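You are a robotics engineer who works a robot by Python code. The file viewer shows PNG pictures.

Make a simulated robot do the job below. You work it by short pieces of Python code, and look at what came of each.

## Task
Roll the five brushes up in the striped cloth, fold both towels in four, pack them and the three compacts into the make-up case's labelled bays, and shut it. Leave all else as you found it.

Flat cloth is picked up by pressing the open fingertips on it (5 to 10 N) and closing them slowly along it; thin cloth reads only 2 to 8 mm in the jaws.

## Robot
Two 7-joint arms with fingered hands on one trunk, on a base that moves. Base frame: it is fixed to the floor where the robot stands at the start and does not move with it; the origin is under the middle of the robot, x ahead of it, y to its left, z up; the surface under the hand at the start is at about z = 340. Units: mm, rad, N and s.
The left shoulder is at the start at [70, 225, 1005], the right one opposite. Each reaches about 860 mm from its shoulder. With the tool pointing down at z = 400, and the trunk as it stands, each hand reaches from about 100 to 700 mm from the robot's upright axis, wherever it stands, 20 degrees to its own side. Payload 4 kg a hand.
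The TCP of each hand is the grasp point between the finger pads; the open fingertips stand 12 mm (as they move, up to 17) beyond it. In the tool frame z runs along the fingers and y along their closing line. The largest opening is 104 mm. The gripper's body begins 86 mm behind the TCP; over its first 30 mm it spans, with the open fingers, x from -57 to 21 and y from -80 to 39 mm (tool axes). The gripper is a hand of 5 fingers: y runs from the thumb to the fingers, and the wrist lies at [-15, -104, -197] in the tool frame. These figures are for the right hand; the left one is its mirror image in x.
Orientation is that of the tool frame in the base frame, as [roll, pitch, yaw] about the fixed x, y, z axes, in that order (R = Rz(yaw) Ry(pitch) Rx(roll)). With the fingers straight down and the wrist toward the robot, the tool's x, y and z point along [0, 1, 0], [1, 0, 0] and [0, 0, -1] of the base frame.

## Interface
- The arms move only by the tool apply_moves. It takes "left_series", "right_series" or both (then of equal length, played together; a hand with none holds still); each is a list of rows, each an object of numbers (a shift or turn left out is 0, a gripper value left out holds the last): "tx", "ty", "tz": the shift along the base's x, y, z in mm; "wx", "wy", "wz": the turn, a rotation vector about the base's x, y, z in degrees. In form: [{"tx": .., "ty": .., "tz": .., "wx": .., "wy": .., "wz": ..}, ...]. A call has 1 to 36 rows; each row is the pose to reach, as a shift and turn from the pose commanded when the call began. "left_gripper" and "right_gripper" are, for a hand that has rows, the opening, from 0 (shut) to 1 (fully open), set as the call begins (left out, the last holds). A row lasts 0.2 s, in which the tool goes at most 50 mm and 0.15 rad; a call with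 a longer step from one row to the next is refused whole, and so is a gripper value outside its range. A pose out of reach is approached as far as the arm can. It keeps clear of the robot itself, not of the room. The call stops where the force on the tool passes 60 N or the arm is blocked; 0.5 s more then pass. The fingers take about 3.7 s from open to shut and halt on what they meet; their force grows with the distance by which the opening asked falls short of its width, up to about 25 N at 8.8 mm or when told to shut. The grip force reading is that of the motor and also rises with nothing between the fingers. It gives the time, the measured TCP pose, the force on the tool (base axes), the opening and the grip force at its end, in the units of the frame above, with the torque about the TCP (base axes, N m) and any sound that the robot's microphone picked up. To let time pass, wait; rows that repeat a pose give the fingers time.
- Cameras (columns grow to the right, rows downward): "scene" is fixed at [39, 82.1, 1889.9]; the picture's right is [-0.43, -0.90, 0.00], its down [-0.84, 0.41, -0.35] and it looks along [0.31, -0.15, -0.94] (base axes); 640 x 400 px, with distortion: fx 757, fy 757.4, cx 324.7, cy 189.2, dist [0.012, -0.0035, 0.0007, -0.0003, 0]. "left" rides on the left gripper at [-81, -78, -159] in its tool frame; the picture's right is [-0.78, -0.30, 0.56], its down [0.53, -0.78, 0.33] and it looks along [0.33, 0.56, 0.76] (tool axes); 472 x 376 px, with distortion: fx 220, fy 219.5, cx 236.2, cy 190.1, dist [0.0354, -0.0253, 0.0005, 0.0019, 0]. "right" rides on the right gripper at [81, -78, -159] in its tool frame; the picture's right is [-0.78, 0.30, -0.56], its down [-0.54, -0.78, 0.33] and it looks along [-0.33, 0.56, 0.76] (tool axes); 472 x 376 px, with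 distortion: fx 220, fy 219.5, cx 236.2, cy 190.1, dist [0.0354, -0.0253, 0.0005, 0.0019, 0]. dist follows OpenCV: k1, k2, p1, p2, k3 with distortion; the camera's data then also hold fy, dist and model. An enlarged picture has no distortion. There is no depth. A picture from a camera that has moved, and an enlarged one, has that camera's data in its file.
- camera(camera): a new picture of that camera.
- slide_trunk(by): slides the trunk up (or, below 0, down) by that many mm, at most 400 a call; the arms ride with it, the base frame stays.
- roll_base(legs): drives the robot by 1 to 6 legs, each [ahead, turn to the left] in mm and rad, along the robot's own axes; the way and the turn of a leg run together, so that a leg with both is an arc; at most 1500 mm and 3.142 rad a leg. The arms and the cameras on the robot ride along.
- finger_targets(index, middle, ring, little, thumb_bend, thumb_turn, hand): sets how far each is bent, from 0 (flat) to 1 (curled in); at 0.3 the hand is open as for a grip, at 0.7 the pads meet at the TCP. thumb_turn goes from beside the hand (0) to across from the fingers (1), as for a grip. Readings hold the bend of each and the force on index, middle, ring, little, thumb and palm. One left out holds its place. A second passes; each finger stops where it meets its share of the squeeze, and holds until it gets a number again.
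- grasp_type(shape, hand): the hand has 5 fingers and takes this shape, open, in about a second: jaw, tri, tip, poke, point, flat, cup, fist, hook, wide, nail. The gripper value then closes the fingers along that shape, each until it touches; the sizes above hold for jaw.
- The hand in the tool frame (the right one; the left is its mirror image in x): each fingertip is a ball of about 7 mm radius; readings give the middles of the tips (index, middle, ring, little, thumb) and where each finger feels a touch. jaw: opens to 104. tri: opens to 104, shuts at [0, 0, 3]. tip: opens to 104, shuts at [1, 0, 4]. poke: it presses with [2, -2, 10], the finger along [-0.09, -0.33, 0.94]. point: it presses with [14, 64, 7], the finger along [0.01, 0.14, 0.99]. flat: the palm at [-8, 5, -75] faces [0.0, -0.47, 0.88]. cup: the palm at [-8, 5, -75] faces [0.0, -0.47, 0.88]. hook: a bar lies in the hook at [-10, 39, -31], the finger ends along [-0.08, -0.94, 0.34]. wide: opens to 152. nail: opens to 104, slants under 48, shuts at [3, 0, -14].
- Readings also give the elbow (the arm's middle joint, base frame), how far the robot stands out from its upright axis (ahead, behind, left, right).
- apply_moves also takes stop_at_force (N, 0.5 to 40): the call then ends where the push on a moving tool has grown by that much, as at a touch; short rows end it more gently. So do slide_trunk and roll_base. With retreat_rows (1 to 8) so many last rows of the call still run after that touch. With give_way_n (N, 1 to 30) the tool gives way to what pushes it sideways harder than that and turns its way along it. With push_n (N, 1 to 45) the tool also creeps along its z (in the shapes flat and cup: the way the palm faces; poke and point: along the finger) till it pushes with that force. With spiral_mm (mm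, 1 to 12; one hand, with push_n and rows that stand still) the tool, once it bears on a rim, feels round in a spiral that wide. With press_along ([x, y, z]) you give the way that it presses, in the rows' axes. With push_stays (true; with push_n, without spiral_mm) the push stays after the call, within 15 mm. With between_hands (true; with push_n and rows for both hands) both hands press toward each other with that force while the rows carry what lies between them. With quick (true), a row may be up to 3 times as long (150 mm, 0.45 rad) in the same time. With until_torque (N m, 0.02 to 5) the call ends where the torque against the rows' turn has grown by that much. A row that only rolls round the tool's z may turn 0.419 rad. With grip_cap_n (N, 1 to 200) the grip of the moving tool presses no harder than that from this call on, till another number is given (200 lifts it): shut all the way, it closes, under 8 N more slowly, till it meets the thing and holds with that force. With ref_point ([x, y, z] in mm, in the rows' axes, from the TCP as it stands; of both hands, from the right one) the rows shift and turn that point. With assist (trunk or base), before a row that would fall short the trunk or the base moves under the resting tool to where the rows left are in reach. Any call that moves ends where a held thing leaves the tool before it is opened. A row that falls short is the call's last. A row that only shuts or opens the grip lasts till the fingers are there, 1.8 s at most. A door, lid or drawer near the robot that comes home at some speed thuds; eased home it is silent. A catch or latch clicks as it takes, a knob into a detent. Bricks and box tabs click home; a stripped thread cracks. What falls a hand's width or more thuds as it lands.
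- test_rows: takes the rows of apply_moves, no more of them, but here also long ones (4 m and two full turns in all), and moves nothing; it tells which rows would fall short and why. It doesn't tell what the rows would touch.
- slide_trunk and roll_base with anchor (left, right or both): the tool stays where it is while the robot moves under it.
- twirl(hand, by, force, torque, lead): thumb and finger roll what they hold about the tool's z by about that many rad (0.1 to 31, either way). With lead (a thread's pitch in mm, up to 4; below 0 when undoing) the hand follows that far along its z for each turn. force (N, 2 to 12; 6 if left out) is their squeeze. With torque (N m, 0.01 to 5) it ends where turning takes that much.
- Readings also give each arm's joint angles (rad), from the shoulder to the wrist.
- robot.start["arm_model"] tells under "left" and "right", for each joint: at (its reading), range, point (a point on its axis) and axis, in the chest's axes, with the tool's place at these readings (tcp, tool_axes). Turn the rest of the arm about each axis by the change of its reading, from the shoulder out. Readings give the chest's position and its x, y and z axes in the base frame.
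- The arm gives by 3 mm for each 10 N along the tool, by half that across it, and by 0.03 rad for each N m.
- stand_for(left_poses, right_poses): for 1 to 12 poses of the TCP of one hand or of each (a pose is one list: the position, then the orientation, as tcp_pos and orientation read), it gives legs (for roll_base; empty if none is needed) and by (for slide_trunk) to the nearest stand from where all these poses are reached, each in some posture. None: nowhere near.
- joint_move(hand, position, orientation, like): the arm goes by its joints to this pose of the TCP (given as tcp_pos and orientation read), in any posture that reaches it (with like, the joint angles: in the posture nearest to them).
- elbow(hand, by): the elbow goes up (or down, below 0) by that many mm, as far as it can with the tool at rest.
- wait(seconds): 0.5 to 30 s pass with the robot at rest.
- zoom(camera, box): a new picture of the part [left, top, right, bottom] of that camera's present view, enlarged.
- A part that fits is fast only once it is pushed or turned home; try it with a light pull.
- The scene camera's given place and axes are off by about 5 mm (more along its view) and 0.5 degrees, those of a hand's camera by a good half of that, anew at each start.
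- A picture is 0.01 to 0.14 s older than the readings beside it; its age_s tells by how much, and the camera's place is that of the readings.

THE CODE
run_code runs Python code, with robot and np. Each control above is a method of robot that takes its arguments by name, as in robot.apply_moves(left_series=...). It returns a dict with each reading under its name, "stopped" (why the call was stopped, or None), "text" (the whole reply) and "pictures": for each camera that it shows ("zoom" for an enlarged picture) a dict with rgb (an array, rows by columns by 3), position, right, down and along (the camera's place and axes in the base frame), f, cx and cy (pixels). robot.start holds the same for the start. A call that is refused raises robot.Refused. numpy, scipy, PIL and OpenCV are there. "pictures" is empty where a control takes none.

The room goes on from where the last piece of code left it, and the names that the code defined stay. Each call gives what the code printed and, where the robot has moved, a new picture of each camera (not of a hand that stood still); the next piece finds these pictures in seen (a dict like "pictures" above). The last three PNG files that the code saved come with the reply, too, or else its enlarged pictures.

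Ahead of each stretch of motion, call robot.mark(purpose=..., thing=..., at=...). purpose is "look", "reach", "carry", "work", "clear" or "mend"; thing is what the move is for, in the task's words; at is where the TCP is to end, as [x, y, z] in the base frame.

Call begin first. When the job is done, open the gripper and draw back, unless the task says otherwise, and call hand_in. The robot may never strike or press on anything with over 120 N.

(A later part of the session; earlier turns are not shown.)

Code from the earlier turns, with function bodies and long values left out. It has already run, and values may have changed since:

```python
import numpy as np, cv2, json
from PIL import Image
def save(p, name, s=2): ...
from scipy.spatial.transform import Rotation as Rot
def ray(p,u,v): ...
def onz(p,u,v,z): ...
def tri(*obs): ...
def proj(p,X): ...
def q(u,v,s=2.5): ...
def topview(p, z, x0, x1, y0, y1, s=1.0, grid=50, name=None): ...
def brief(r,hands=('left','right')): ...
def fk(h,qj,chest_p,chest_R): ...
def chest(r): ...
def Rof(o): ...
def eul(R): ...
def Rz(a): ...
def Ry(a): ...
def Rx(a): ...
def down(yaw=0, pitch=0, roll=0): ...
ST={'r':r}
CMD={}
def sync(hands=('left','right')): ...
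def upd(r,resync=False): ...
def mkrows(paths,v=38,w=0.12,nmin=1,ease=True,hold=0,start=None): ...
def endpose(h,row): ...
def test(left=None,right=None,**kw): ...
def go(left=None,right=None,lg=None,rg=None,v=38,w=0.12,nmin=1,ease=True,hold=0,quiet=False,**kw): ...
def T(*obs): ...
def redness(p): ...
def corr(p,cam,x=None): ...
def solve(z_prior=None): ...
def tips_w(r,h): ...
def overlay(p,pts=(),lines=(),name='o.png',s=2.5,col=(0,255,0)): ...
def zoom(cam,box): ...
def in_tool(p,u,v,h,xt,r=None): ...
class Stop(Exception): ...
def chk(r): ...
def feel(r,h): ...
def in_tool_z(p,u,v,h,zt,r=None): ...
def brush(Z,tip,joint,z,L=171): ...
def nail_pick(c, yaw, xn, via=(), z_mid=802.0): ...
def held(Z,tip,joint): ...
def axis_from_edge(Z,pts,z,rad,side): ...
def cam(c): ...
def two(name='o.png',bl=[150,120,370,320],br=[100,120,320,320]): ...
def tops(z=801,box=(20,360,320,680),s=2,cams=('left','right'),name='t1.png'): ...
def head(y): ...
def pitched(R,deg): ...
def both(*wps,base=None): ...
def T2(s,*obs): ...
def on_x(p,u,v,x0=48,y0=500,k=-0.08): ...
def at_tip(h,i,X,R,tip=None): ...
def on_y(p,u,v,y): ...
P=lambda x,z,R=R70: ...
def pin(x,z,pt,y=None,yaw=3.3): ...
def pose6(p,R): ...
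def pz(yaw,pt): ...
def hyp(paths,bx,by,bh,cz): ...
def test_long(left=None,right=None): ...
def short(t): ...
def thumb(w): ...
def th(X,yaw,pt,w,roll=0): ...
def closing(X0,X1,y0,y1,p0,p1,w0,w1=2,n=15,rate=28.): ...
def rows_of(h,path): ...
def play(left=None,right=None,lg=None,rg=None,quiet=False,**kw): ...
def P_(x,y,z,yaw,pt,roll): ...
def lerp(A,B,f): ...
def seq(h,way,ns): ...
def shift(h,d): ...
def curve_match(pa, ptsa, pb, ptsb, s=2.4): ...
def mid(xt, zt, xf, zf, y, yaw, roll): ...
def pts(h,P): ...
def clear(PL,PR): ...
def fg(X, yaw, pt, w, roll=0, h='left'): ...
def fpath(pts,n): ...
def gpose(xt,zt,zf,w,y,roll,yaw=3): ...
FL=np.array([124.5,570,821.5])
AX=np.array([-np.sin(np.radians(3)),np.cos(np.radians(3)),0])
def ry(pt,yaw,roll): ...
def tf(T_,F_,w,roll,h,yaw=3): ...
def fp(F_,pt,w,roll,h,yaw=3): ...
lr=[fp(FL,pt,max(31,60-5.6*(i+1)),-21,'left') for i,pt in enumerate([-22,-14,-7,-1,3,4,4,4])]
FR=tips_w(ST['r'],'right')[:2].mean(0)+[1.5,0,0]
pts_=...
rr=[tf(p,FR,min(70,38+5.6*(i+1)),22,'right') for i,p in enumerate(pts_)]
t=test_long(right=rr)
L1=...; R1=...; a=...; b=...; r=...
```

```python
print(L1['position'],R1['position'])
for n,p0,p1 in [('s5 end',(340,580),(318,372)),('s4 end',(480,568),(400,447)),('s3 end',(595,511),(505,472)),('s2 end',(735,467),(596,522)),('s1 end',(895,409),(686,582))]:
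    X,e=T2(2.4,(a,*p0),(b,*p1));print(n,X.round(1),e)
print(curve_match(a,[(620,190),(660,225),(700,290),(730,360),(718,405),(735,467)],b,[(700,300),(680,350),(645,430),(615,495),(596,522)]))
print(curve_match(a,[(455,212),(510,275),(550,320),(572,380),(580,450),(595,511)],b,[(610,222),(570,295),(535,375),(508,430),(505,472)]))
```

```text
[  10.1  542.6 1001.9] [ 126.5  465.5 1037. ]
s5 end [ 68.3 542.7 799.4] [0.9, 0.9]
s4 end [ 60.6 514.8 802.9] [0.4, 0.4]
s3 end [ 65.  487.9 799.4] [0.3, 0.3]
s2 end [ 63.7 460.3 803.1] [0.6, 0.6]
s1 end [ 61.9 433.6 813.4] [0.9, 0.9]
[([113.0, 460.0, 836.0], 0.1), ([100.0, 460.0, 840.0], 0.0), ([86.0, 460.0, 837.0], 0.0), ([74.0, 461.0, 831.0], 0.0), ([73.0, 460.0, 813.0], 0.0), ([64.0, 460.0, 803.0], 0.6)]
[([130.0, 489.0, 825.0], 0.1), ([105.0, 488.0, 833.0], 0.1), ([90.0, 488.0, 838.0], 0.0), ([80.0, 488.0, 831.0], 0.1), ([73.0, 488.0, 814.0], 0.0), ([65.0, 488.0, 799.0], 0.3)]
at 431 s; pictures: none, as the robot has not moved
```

```python
rr=[fp(FR,pt,max(35,70-5.6*(i+1)),22,'right') for i,pt in enumerate([-25.5,-17.5,-10,-4,0,2,3,3,3,3])]
print([clear(CMD['left'],u)[0][0] for u in rr])
r=chk(play(right=rr,rg=31/104,grip_cap_n=8)); print(tips_w(r,'right').round(1)); feel(r,'left'); feel(r,'right'); print(tips_w(r,'left').round(1))
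L1=cam('left');R1=cam('right')
save(np.hstack([L1['rgb'],R1['rgb']]),'a.png',2)
```

```text
[129, 110, 96, 88, 86, 85, 85, 85, 85, 85]
t 433.8 stopped: None | base [-340.9, 217.2, 0.292] chest [-343.6, 216.6, 1229.1]
  right pos [107.8, 448.3, 824.6] ori [3.085, -0.38, 1.642] F [0.5, -0.8, 3.4] w 29.0 gf 0.9 elbow [78.0, 66.0, 1076.0]
[[128.3 456.8 824.4]
 [131.7 441.4 819.2]
 [135.5 424.8 816.2]
 [128.4 404.4 820.8]
 [ 86.2 448.3 820.5]]
  forces [4.1, 0.4, 0.0, 0.0, 2.4, 0.0] touch [[-4.6, 14.6, 6.3], [15.0, 27.1, 11.6], None, None, [-0.3, -13.3, 3.7]] w 31.9 gf 5.3
  forces [0.4, 0.3, 0.0, 0.0, 1.1, 0.0] touch [[5.9, 14.5, 4.3], [-12.3, 18.0, 7.0], None, None, [-0.1, -14.4, 4.2]] w 29.0 gf 0.9
[[121.2 560.6 827.4]
 [131.1 578.9 822.6]
 [121.5 594.2 819.1]
 [121.9 613.3 824.6]
 [ 83.8 565.2 823.7]]
at 434 s; pictures: scene, right, a.png
```

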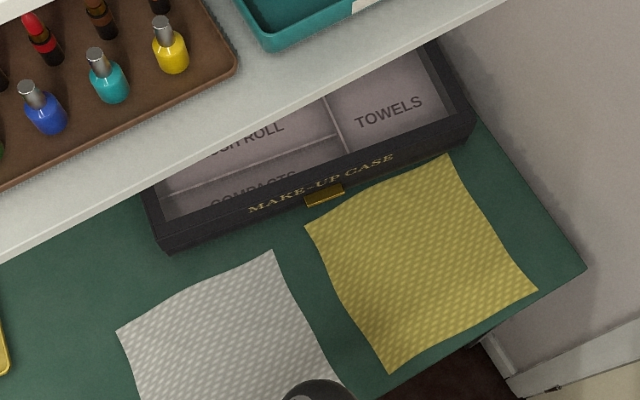

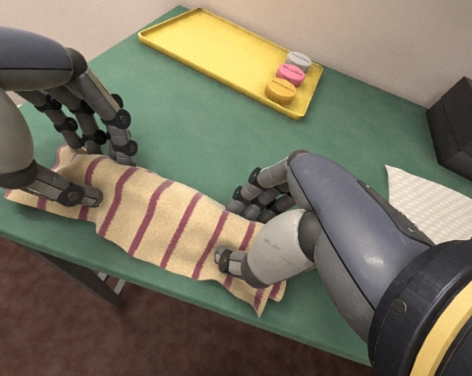

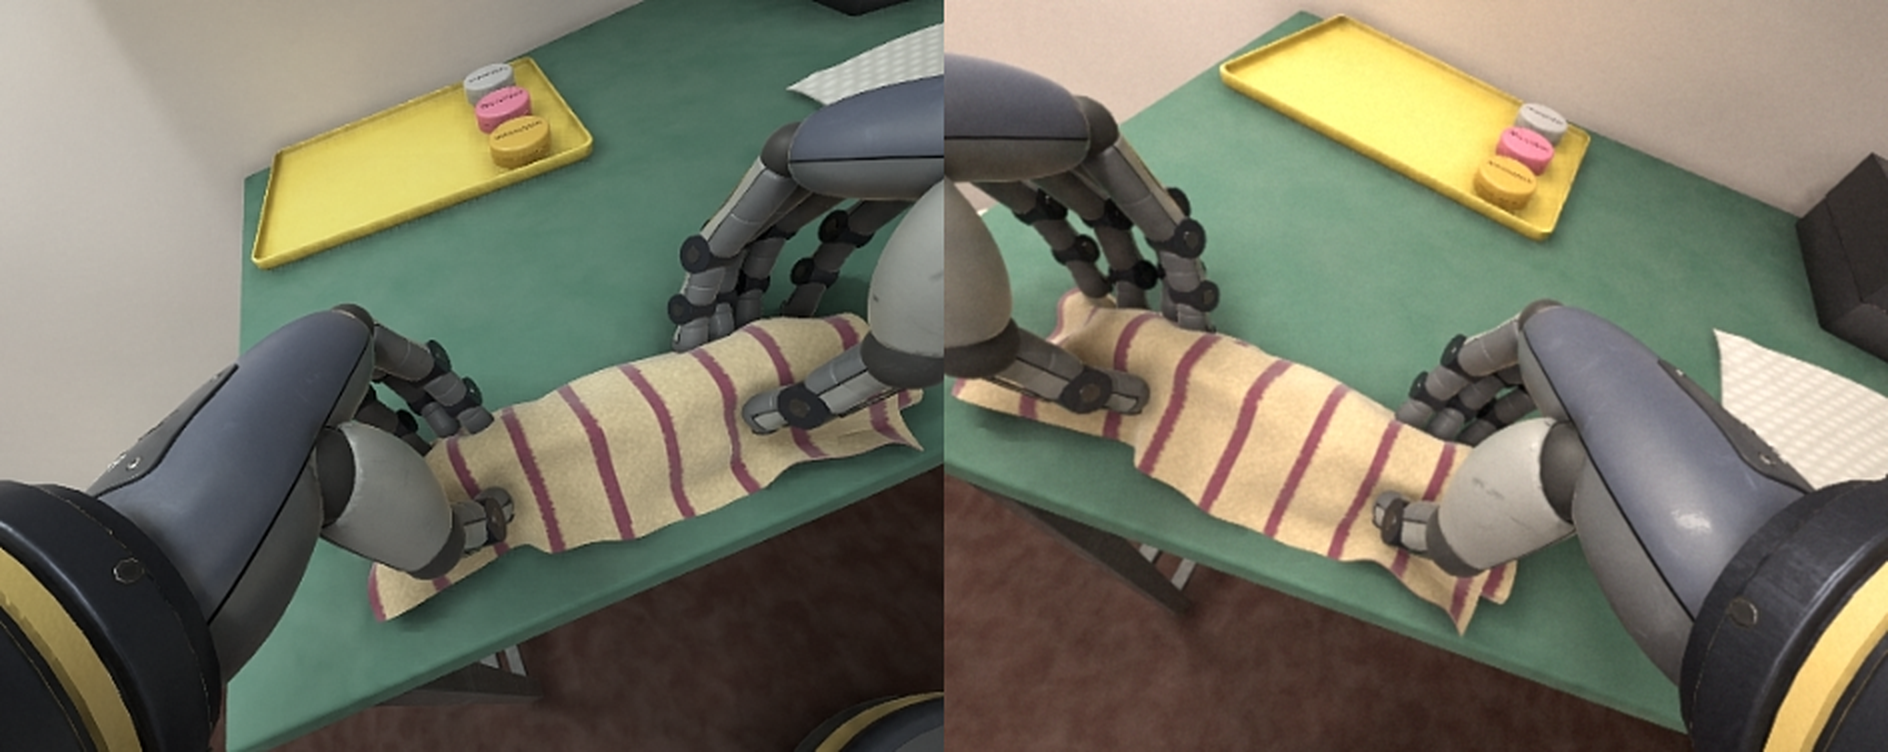

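```python
C0=np.array([105.,505,822])
BL=(np.array(ST['r']['left_tcp_pos']),Rof(ST['r']['left_orientation']));BR=(np.array(ST['r']['right_tcp_pos']),Rof(ST['r']['right_orientation']))
def rig(P,ang,d):
    Q=Rot.from_rotvec(-AX*np.radians(ang)).as_matrix(); return (C0+np.array(d,float)+Q@(P[0]-C0),Q@P[1])
way=[(4,[3,0,10]),(22,[22,0,26]),(45,[48,0,30]),(45,[36,0,14]),(45,[20,0,3])]
wl=[rig(BL,*w) for w in way];wr=[rig(BR,*w) for w in way]
print(clear(wl[-1],wr[-1]),test_long(left=wl,right=wr))
for h,P in (('left',wl[-1]),('right',wr[-1])):
    print(h,(np.array(ST['r'][h+'_fingertips'])@P[1].T+P[0]).round(0).tolist(),{k:v.round(0).tolist() for k,v in pts(h,P).items()}, (P[0]+P[1]@np.array([0,-62,-75])).round(0))
```

```text
[(85, 'cam', 'cam'), (177, 'cam', 'mid'), (177, 'mid', 'cam')] every row is in reach
left [[132.0, 560.0, 842.0], [142.0, 578.0, 847.0], [137.0, 594.0, 838.0], [134.0, 613.0, 843.0], [108.0, 565.0, 813.0]] {'cam': [-66.0, 540.0, 885.0], 'wrist': [-89.0, 642.0, 865.0], 'body': [33.0, 618.0, 873.0], 'mid': [-30.0, 628.0, 867.0]} [ 24. 590. 827.]
right [[141.0, 456.0, 841.0], [147.0, 441.0, 840.0], [152.0, 425.0, 839.0], [144.0, 404.0, 837.0], [114.0, 449.0, 809.0]] {'cam': [-59.0, 455.0, 888.0], 'wrist': [-71.0, 351.0, 868.0], 'body': [48.0, 388.0, 873.0], 'mid': [-13.0, 371.0, 868.0]} [ 34. 416. 827.]
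at 437 s; pictures: scene
```

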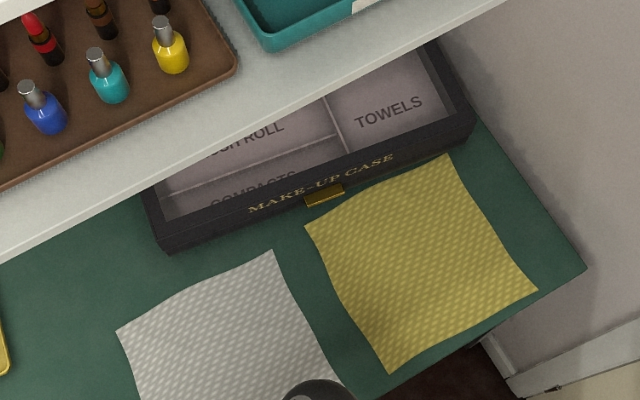

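```python
robot.mark(purpose='work',thing='brush roll',at=wr[2][0].round().tolist())
r=chk(play(left=[CMD['left']]*4,right=[CMD['right']]*4,lg=20/104,rg=18/104,grip_cap_n=8)); feel(r,'left');feel(r,'right')
r=go(left=wl[:3],right=wr[:3],nmin=12); feel(r,'left');feel(r,'right'); print(tips_w(r,'left').round(1),tips_w(r,'right').round(1))
L1=cam('left');R1=cam('right')
save(np.hstack([L1['rgb'],R1['rgb']]),'a.png',2)
```

```text
t 438.0 stopped: None | base [-340.9, 217.2, 0.292] chest [-343.6, 216.5, 1229.2]
  left pos [102.0, 567.7, 827.1] ori [3.057, 0.369, 1.595] F [1.9, -1.6, 5.0] w 31.9 gf 5.1 elbow [-298.0, 749.0, 1090.0]
  right pos [107.4, 448.2, 824.9] ori [3.087, -0.378, 1.641] F [-0.2, -2.8, 4.6] w 27.5 gf 8.0 elbow [78.0, 66.0, 1077.0]
  forces [4.1, 0.0, 0.1, 0.0, 2.6, 0.0] touch [[-4.9, 14.8, 7.0], None, None, None, [0.2, -13.0, 4.4]] w 31.9 gf 5.1
  forces [2.4, 0.6, 0.4, 0.0, 4.1, 0.0] touch [[6.3, 14.4, 3.4], [-11.9, 16.7, 6.2], [-25.8, 16.3, 3.1], None, [1.0, -15.2, 0.5]] w 27.5 gf 8.0
t 439.3 stopped: stopped in row 6 (left hand): the held thing left the tool; the commanded pose is now the measured one | base [-340.9, 217.2, 0.292] chest [-343.3, 217.0, 1229.5]
  left pos [118.1, 568.4, 851.7] ori [2.706, 0.336, 1.467] F [0.2, -2.0, 1.1] w 22.0 gf 0.0 elbow [-336.0, 738.0, 1062.0]
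  right pos [124.8, 448.5, 848.6] ori [2.735, -0.35, 1.766] F [-0.9, -2.4, 1.1] w 25.5 gf 3.8 elbow [74.0, 80.0, 1076.0]
  forces [0.0, 0.0, 0.1, 0.0, 0.1, 0.0] touch None w 22.0 gf 0.0
  forces [0.3, 0.0, 0.0, 0.0, 1.7, 0.0] touch [[4.0, 14.6, 7.0], None, None, None, [0.4, -13.8, 0.7]] w 25.5 gf 3.8
[[132.9 562.4 856.6]
 [140.3 578.9 853.2]
 [136.4 594.5 849.5]
 [134.9 613.2 856.2]
 [104.5 567.  842.7]] [[142.6 457.2 854.2]
 [147.8 440.2 849.3]
 [149.8 424.9 848.1]
 [144.7 405.7 850.1]
 [107.1 449.  838.4]]
at 440 s; pictures: scene, right, left, a.png
```

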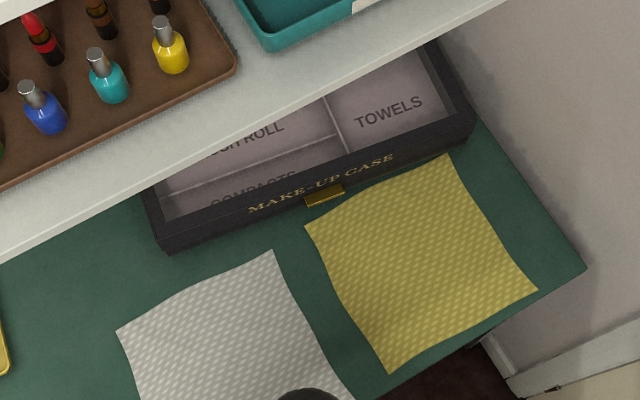

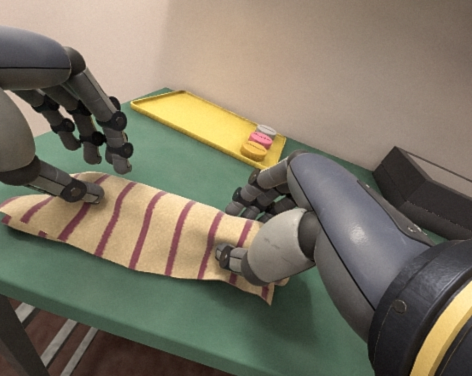

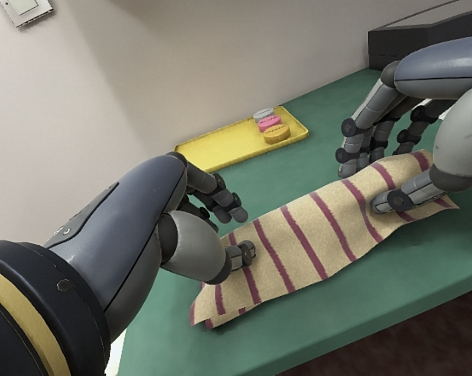

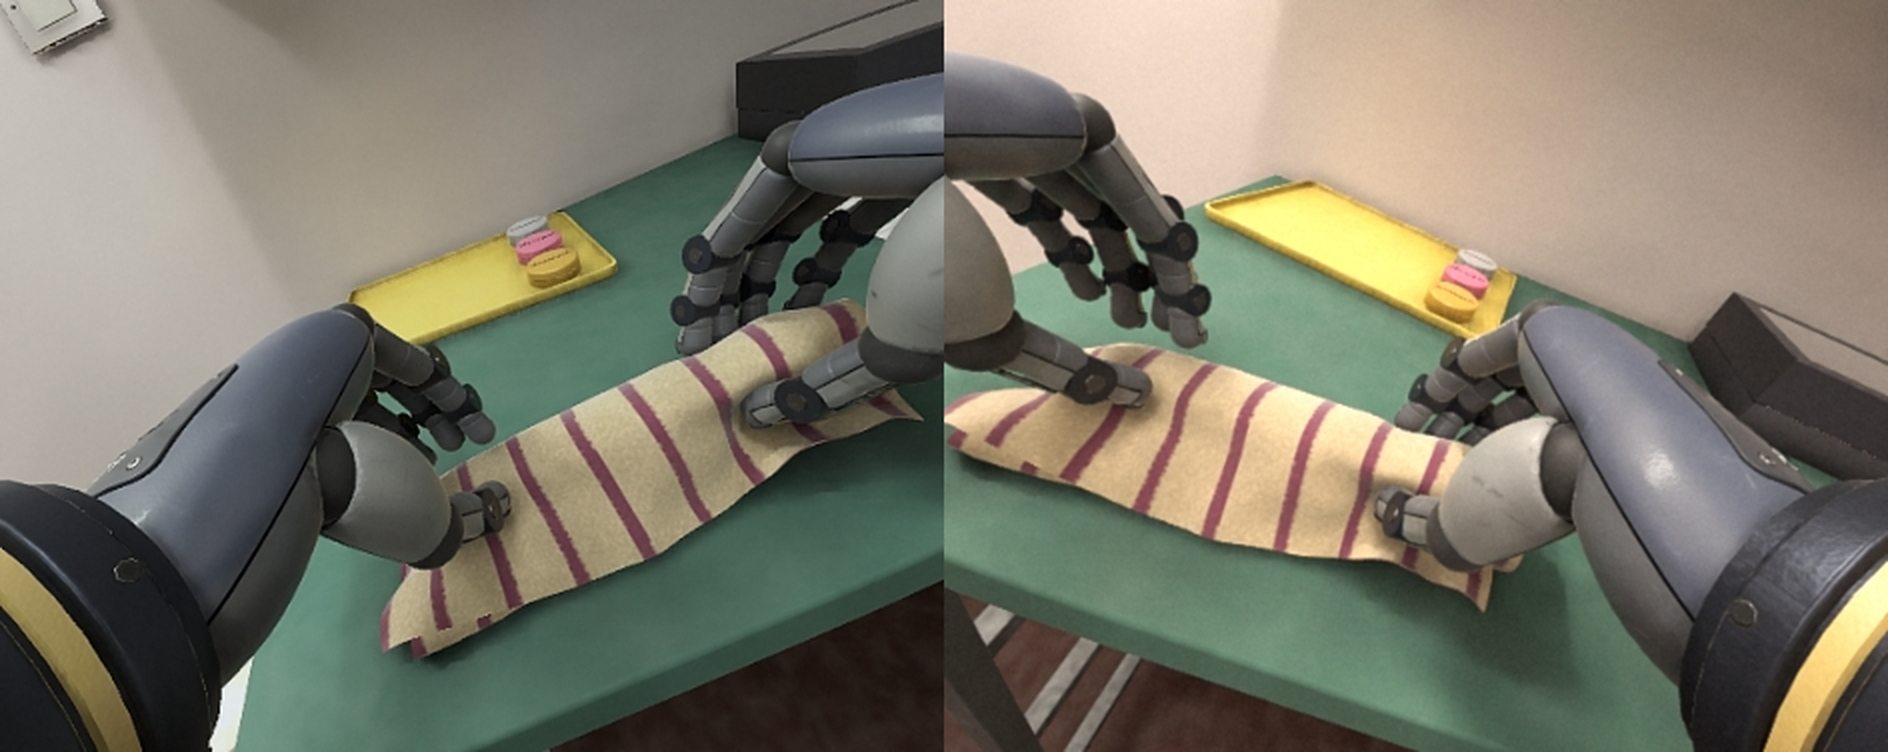

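```python
a=zoom('left',[170,150,440,366]);b=zoom('right',[0,130,270,346])
save(a,'l.png',2.4);save(b,'r.png',2.4)
Image.fromarray(np.hstack([topview(p,812,50,190,370,650,3.3) for p in (L1,R1)])).save('t1.png'); print(L1['position'],R1['position'])
```

```text
[-25.3 540.7 986. ] [-14.4 457.3 982.7]
at 440 s; pictures: l.png, r.png, t1.png
```

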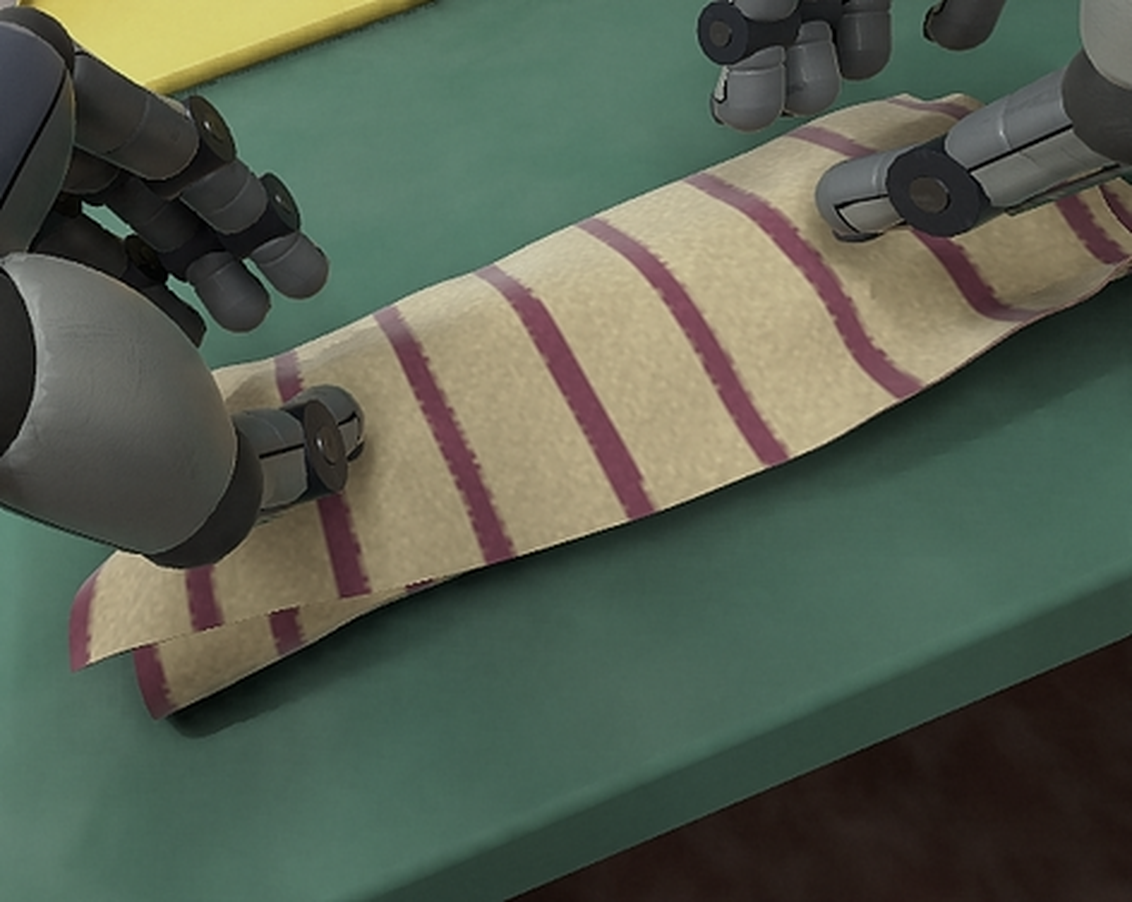

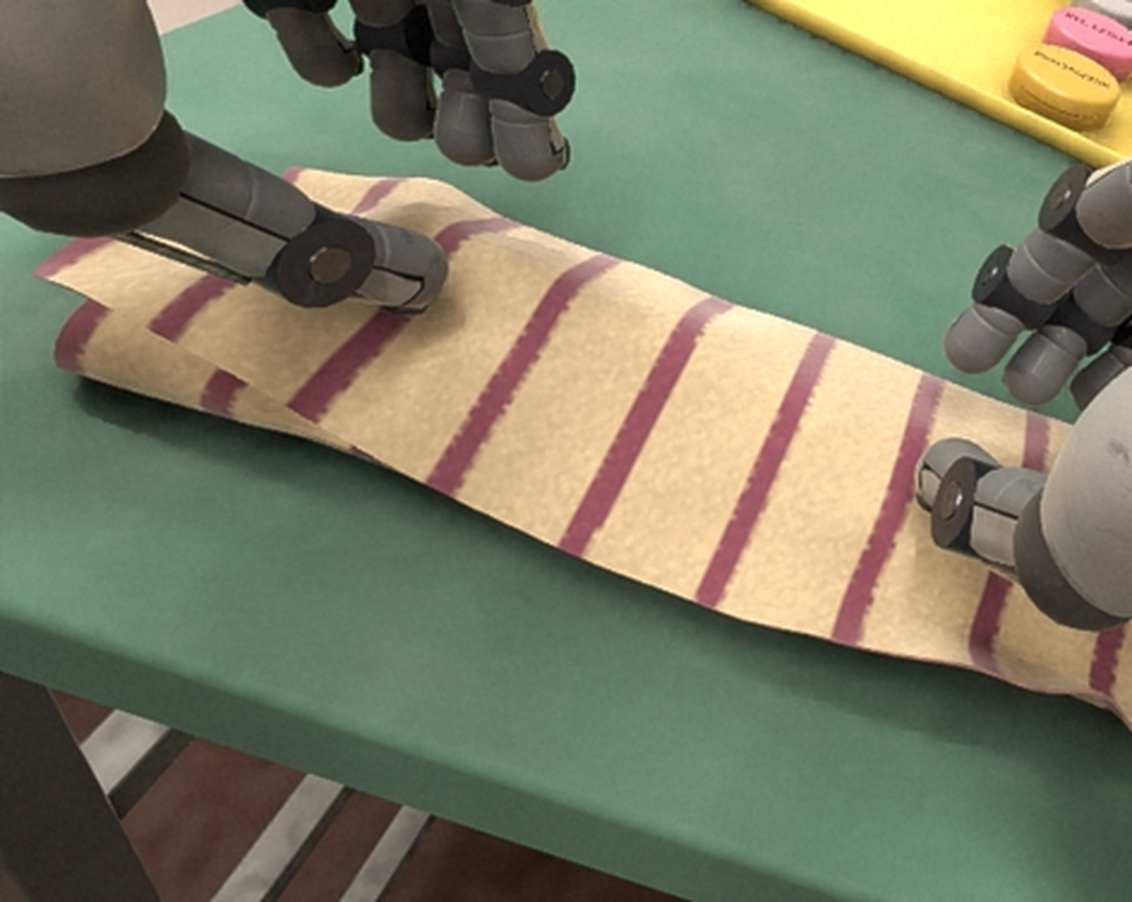

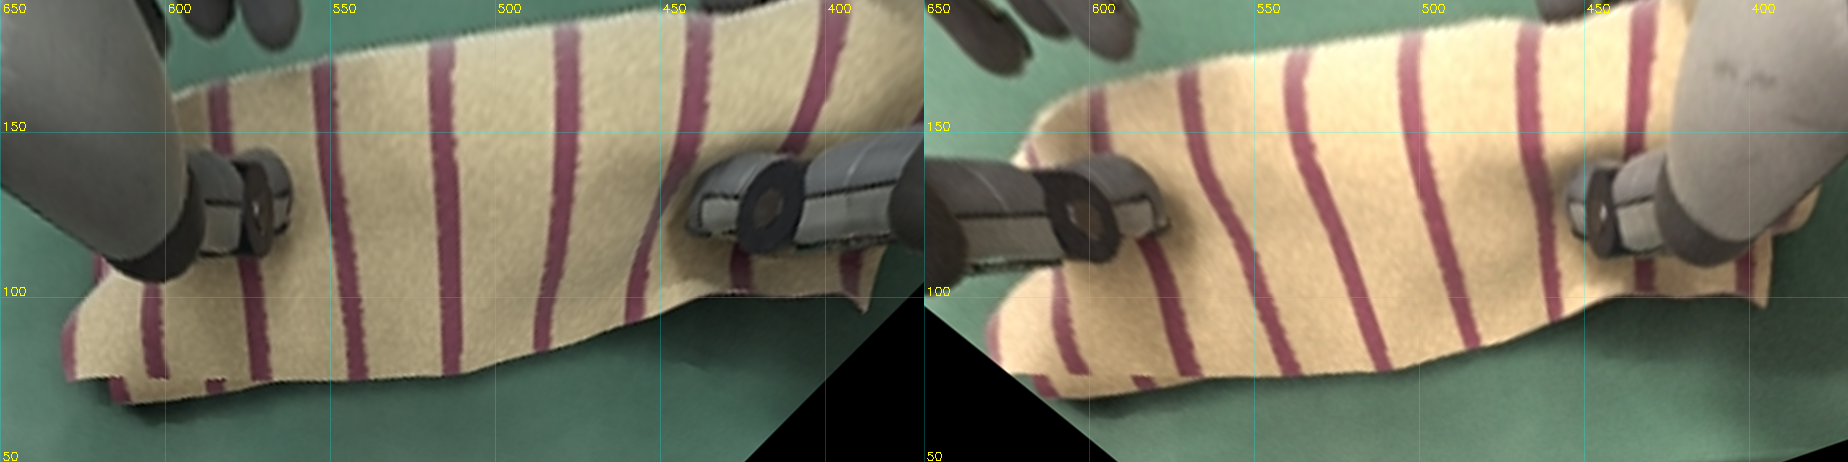

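```python
for n,p0,p1 in [('s7 end',(207,628),(165,337)),('s6 end',(355,595),(303,415)),('s5 end',(500,560),(440,490)),('s4 end',(642,516),(570,551)),('s3 end',(777,462),(707,603)),('s2 end',(908,392),(846,641)),('s6 top',(287,357),(505,222)),('s5 top',(385,308),(603,258)),('s4 top',(485,268),(720,300)),('s3 top',(588,222),(823,337)),('s2 top',(695,176),(932,377))]:
    X,e=T2(2.4,(a,*p0),(b,*p1));print(n,X.round(1),e)
print(curve_match(a,[(485,268),(520,300),(555,360),(600,440),(642,516)],b,[(720,300),(690,330),(655,400),(610,480),(570,551)]))
print(curve_match(a,[(695,176),(760,210),(810,270),(850,335),(908,392)],b,[(932,377),(918,440),(890,510),(862,590),(846,641)]))
```

```text
s7 end [ 85.4 602.7 815.6] [0.2, 0.2]
s6 end [ 83.8 571.5 812.8] [0.4, 0.4]
s5 end [ 83.3 541.4 809. ] [0.4, 0.4]
s4 end [ 81.7 512.1 810.6] [0.5, 0.5]
s3 end [ 83.4 483.6 810.4] [0.5, 0.5]
s2 end [ 85.9 455.5 814.1] [0.3, 0.3]
s6 top [145.3 573.9 821.8] [0.3, 0.3]
s5 top [143.1 546.  827.2] [0.4, 0.4]
s4 top [151.6 518.7 821.2] [0.1, 0.1]
s3 top [151.3 490.8 824.1] [0.0, 0.0]
s2 top [153.4 461.8 824.5] [0.1, 0.1]
[([152.0, 519.0, 821.0], 0.1), ([129.0, 516.0, 829.0], 0.0), ([114.0, 514.0, 823.0], 0.1), ([96.0, 513.0, 816.0], 0.0), ([82.0, 512.0, 811.0], 0.5)]
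[([153.0, 462.0, 825.0], 0.1), ([129.0, 459.0, 830.0], 0.1), ([112.0, 458.0, 825.0], 0.1), ([101.0, 457.0, 816.0], 0.0), ([86.0, 456.0, 814.0], 0.3)]
at 440 s; pictures: none, as the robot has not moved
```

```python
sync()
RL,RR=-17,17
# phase 0: open, go over and down on the far side
l0=[fp([150,566,858],8,45,-20,'left'),fp([170,566,842],-12,66,RL,'left'),fp([169,566,811.3],-22,74,RL,'left')]
r0=[fp([156,447,858],8,45,20,'right'),fp([177,447,842],-12,66,RR,'right'),fp([176,447,811.3],-22,74,RR,'right')]
lr=seq('left',l0,[3,4,4]);rr=seq('right',r0,[3,4,4])
def thumbs(rows,w0,w1): return [(u[0]+u[1]@np.array([0,-(w0+np.clip(w1-w0,-5.6*(i+1),5.6*(i+1)))/2-7.5,2.5])).round(0).tolist() for i,u in enumerate(rows)]
print(thumbs(lr,22,74)); print([clear(u,v)[0][0] for u,v in zip(lr,rr)],test_long(left=lr,right=rr))
robot.mark(purpose='mend',thing='brush roll',at=r0[-1][0].round().tolist())
r=chk(play(left=lr,right=rr,lg=74/104,rg=74/104)); print(tips_w(r,'left').round(1),tips_w(r,'right').round(1)); feel(r,'left');feel(r,'right')
L1=cam('left');R1=cam('right')
save(np.hstack([L1['rgb'],R1['rgb']]),'a.png',2)
Image.fromarray(np.hstack([topview(p,815,50,190,370,650,3.3) for p in (L1,R1)])).save('t1.png'); print(L1['position'],R1['position'])
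```

```text
[[99.0, 565.0, 845.0], [96.0, 563.0, 848.0], [94.0, 561.0, 852.0], [93.0, 561.0, 854.0], [93.0, 561.0, 855.0], [93.0, 560.0, 858.0], [94.0, 560.0, 860.0], [91.0, 560.0, 857.0], [88.0, 560.0, 854.0], [88.0, 560.0, 850.0], [88.0, 560.0, 847.0]]
[81, 78, 74, 69, 65, 60, 55, 55, 55, 55, 55] every row is in reach
t 442.9 stopped: None | base [-340.9, 217.2, 0.292] chest [-343.3, 216.9, 1229.7]
  left pos [130.1, 562.8, 832.3] ori [-2.744, 0.273, 1.738] F [0.6, -0.3, -1.2] w 73.3 gf 0.1 elbow [-197.0, 716.0, 1091.0]
  right pos [136.7, 446.1, 832.6] ori [-2.741, -0.281, 1.51] F [0.1, -1.0, 2.6] w 72.8 gf 0.1 elbow [88.0, 67.0, 1099.0]
[[170.  557.9 814.1]
 [167.4 574.7 809.6]
 [167.1 590.6 807.8]
 [169.8 609.1 816.1]
 [ 87.5 559.9 846.3]] [[176.3 455.7 814.5]
 [175.  438.2 808.7]
 [176.7 422.3 807.5]
 [179.6 404.4 815.8]
 [ 93.5 443.7 846.5]]
  forces [0.0, 0.0, 0.7, 0.0, 0.0, 0.0] touch [None, None, [31.0, 44.7, 7.9], None, None] w 73.3 gf 0.1
  forces [0.1, 0.0, 0.8, 0.0, 0.0, 0.0] touch [None, None, [-30.8, 47.2, 8.7], None, None] w 72.8 gf 0.1
[ 125.   528.4 1028.2] [ 127.9  474.7 1023. ]
at 443 s; pictures: scene, right, left, a.png, t1.png
```

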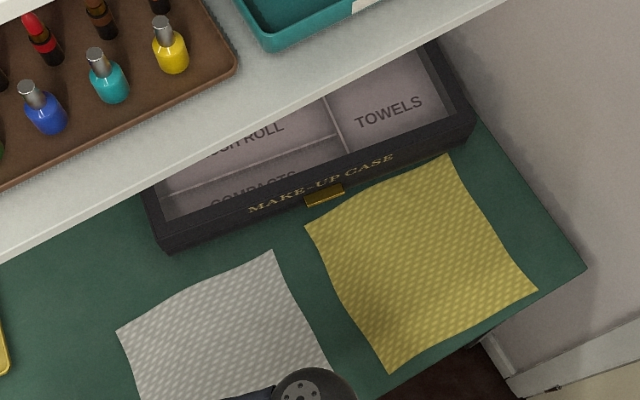

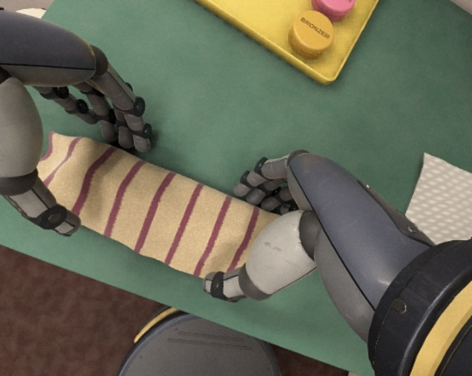

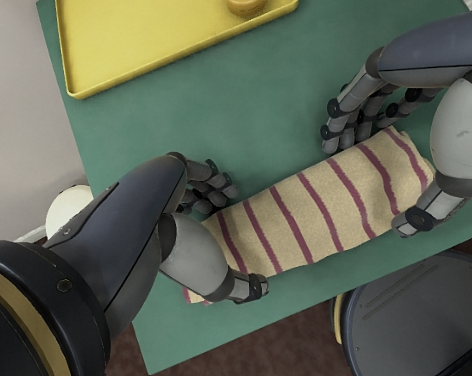

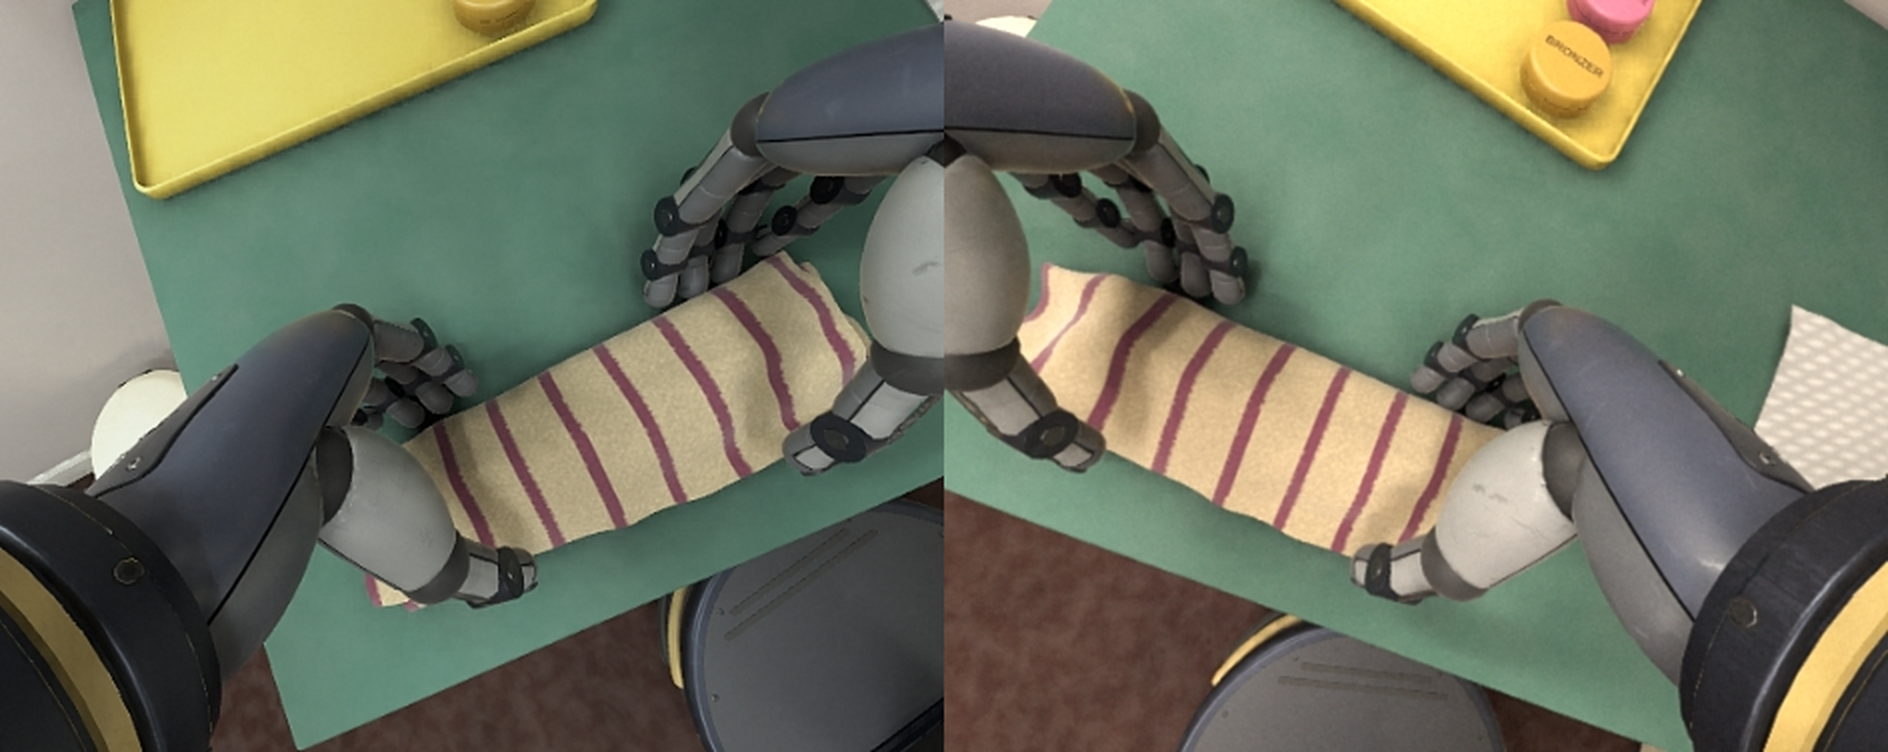

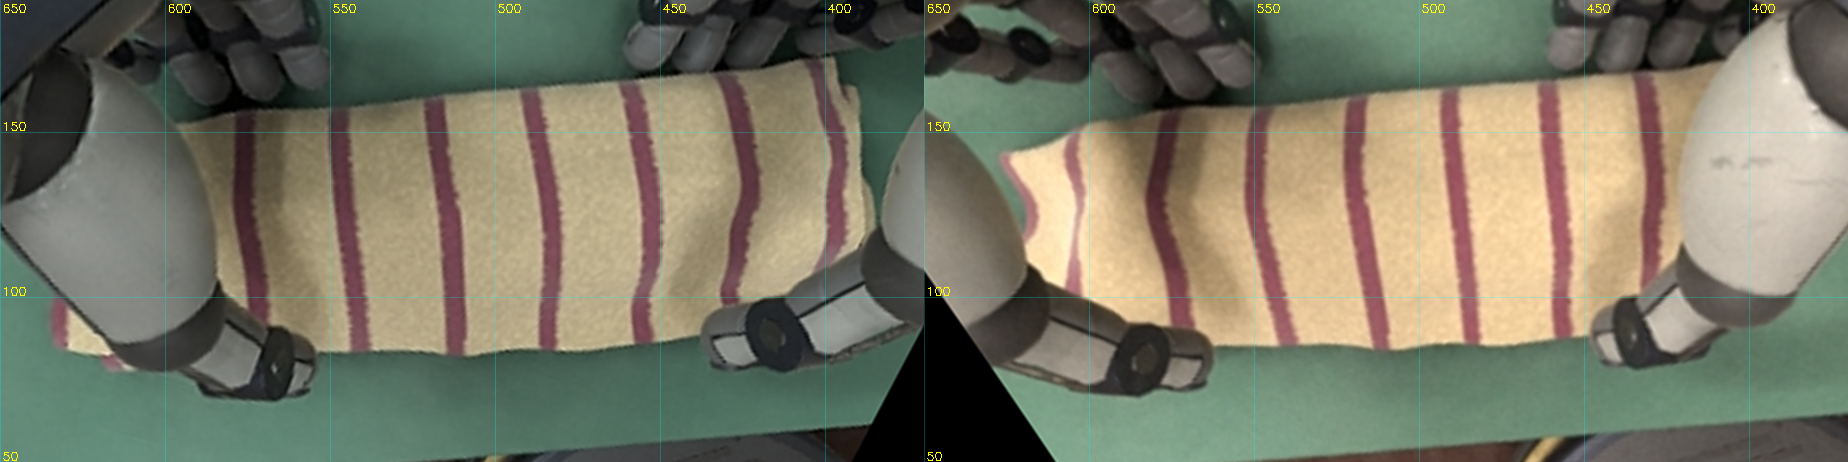

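```python
robot.mark(purpose='work',thing='brush roll',at=[122,447,818])
lr=[];rr=[]
for i in range(10):
    w=max(46,73.3-5.6*(i+1)); f=min(1,(i+1)/5); g=max(0,(i+1-5)/5)
    pt=-22-6*f+29.5*g
    lr.append(fp([169-25*f,566,812.5+1.5*f],pt,w,RL,'left')); rr.append(fp([176-23*f,447,812.5+1.5*f],pt,w,RR,'right'))
print(thumbs(lr,73.3,46),[clear(u,v)[0][0] for u,v in zip(lr,rr)])
r=chk(play(left=lr,right=rr,lg=46/104,rg=46/104,grip_cap_n=10)); print(tips_w(r,'left').round(1),tips_w(r,'right').round(1)); feel(r,'left');feel(r,'right')
L1=cam('left');R1=cam('right')
save(np.hstack([L1['rgb'],R1['rgb']]),'a.png',2)
```

```text
[[89.0, 560.0, 847.0], [90.0, 560.0, 847.0], [91.0, 561.0, 846.0], [92.0, 561.0, 845.0], [92.0, 561.0, 844.0], [89.0, 561.0, 839.0], [86.0, 561.0, 833.0], [85.0, 561.0, 827.0], [84.0, 561.0, 821.0], [83.0, 561.0, 815.0]] [55, 55, 55, 55, 55, 55, 55, 55, 55, 55]
t 445.4 stopped: None | base [-340.9, 217.2, 0.292] chest [-345.2, 216.0, 1230.0]
  left pos [112.8, 562.1, 822.8] ori [3.116, 0.297, 1.612] F [0.8, -2.5, 5.5] w 47.1 gf 0.0 elbow [-276.0, 742.0, 1084.0]
  right pos [120.1, 446.4, 822.0] ori [3.116, -0.298, 1.638] F [-1.5, -1.3, 4.7] w 47.1 gf 0.1 elbow [79.0, 75.0, 1083.0]
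[[142.8 556.  822.1]
 [142.1 573.2 816.9]
 [142.4 588.6 815.4]
 [143.3 608.9 823.2]
 [ 80.8 557.4 819.8]] [[149.3 455.  820.4]
 [150.4 438.  816.3]
 [153.6 422.3 814.7]
 [156.5 405.3 822. ]
 [ 87.1 446.1 818.8]]
  forces [0.1, 0.0, 0.0, 0.0, 0.0, 0.0] touch None w 47.1 gf 0.0
  forces [0.0, 0.0, 0.0, 0.1, 0.0, 0.0] touch None w 47.1 gf 0.1
at 446 s; pictures: scene, right, left, a.png
```

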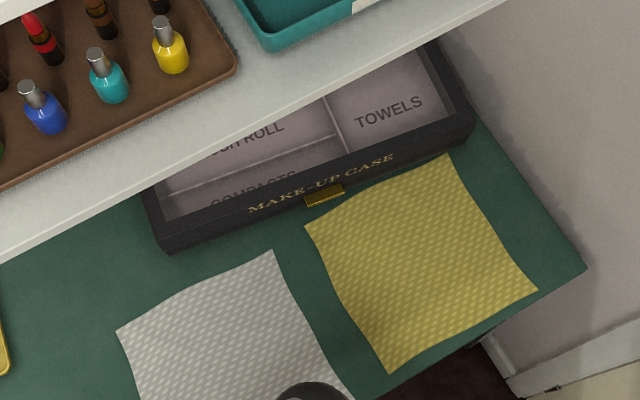

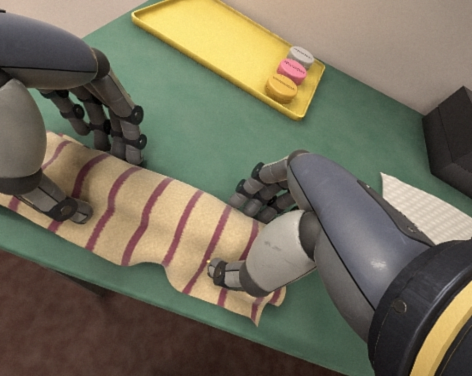

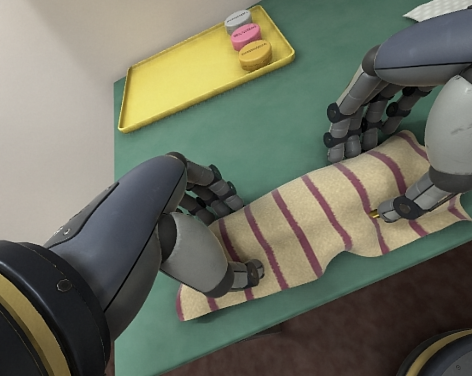

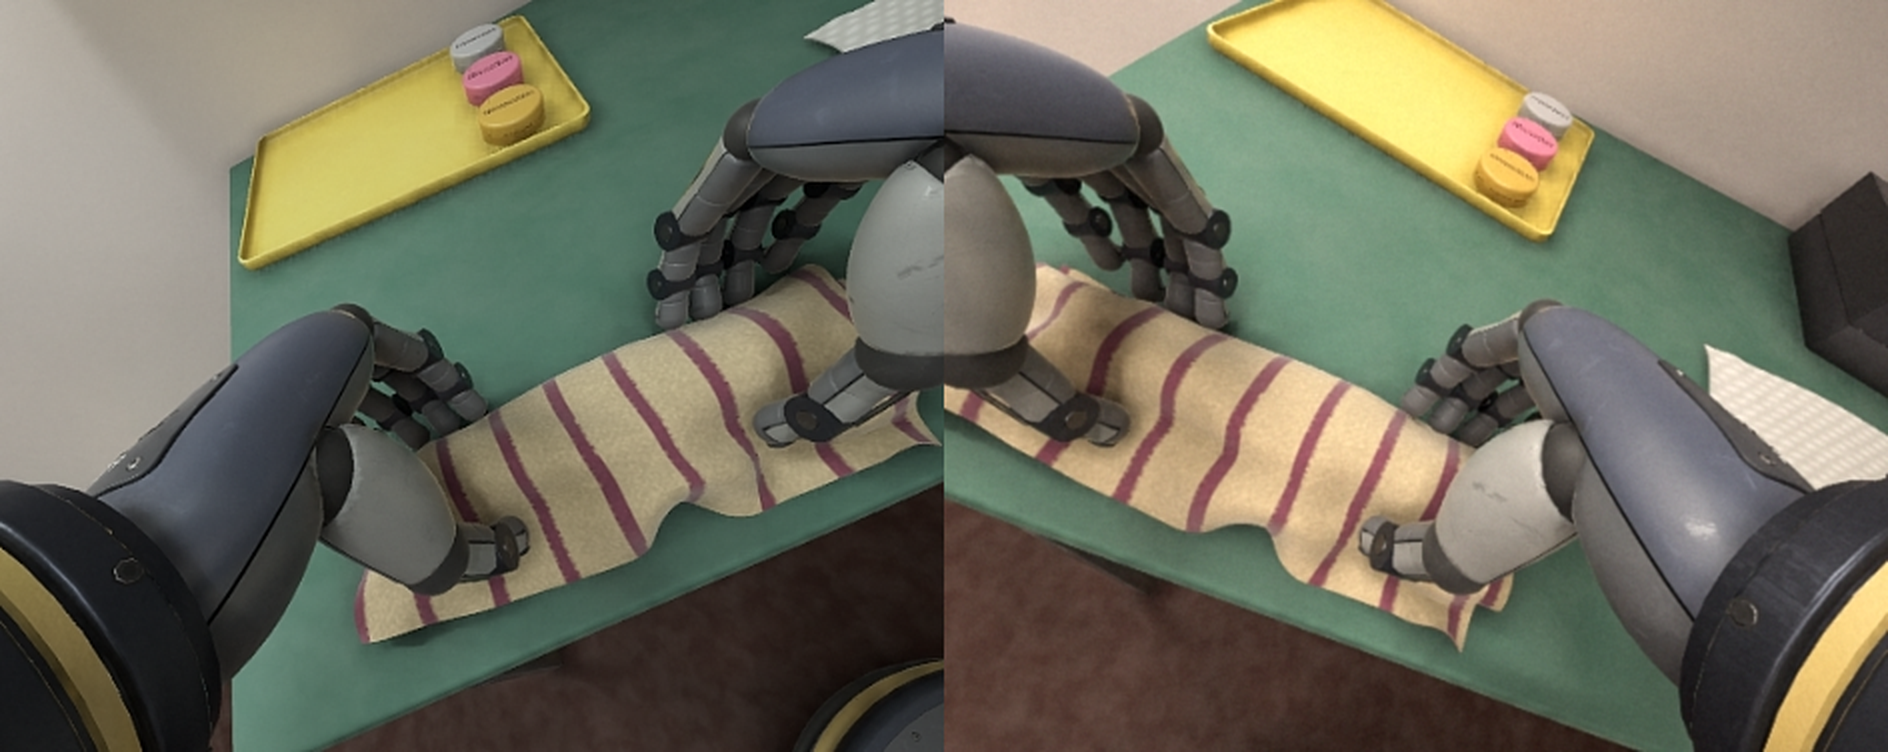

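```python
lr=[];rr=[]
for i,(pt,z) in enumerate([(-4,818),(-5,817),(-4,816),(-1,814),(2,812.8),(2.6,812.5)]):
    lr.append(fp([143,565,z],pt,min(63,47+5.6*(i+1)),RL,'left')); rr.append(fp([150.5,447,z],pt,min(64,47+5.6*(i+1)),RR,'right'))
print(thumbs(lr,47,63),thumbs(rr,47,64))
r=chk(play(left=lr,right=rr,lg=63/104,rg=64/104)); print(tips_w(r,'left').round(1),tips_w(r,'right').round(1)); feel(r,'left');feel(r,'right')
L1=cam('left');R1=cam('right')
save(np.hstack([L1['rgb'],R1['rgb']]),'a.png',2)
```

```text
[[76.0, 560.0, 825.0], [71.0, 559.0, 826.0], [66.0, 559.0, 824.0], [65.0, 559.0, 818.0], [65.0, 559.0, 812.0], [65.0, 559.0, 811.0]] [[83.0, 445.0, 825.0], [78.0, 445.0, 826.0], [72.0, 445.0, 824.0], [72.0, 445.0, 818.0], [72.0, 445.0, 812.0], [72.0, 445.0, 811.0]]
t 449.3 stopped: None | base [-340.9, 217.2, 0.292] chest [-342.9, 217.0, 1230.3]
  left pos [104.0, 561.5, 815.3] ori [3.096, 0.298, 1.61] F [3.0, -2.2, -1.2] w 63.8 gf 0.0 elbow [-287.0, 743.0, 1082.0]
  right pos [111.3, 445.9, 815.4] ori [3.1, -0.296, 1.634] F [1.0, -1.6, 3.1] w 62.7 gf 0.0 elbow [76.0, 78.0, 1079.0]
[[143.4 555.7 815. ]
 [142.9 572.7 809.9]
 [142.4 589.2 808.5]
 [142.4 607.7 815.5]
 [ 65.3 559.2 810.7]] [[149.5 454.3 814.7]
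 [152.2 438.4 809. ]
 [153.1 420.5 809.1]
 [155.5 403.5 815.6]
 [ 71.8 445.7 811.3]]
  forces [0.1, 0.0, 0.0, 0.0, 0.1, 0.0] touch None w 63.8 gf 0.0
  forces [0.0, 0.0, 0.0, 0.0, 0.0, 0.1] touch None w 62.7 gf 0.0
at 449 s; pictures: scene, right, left, a.png
```

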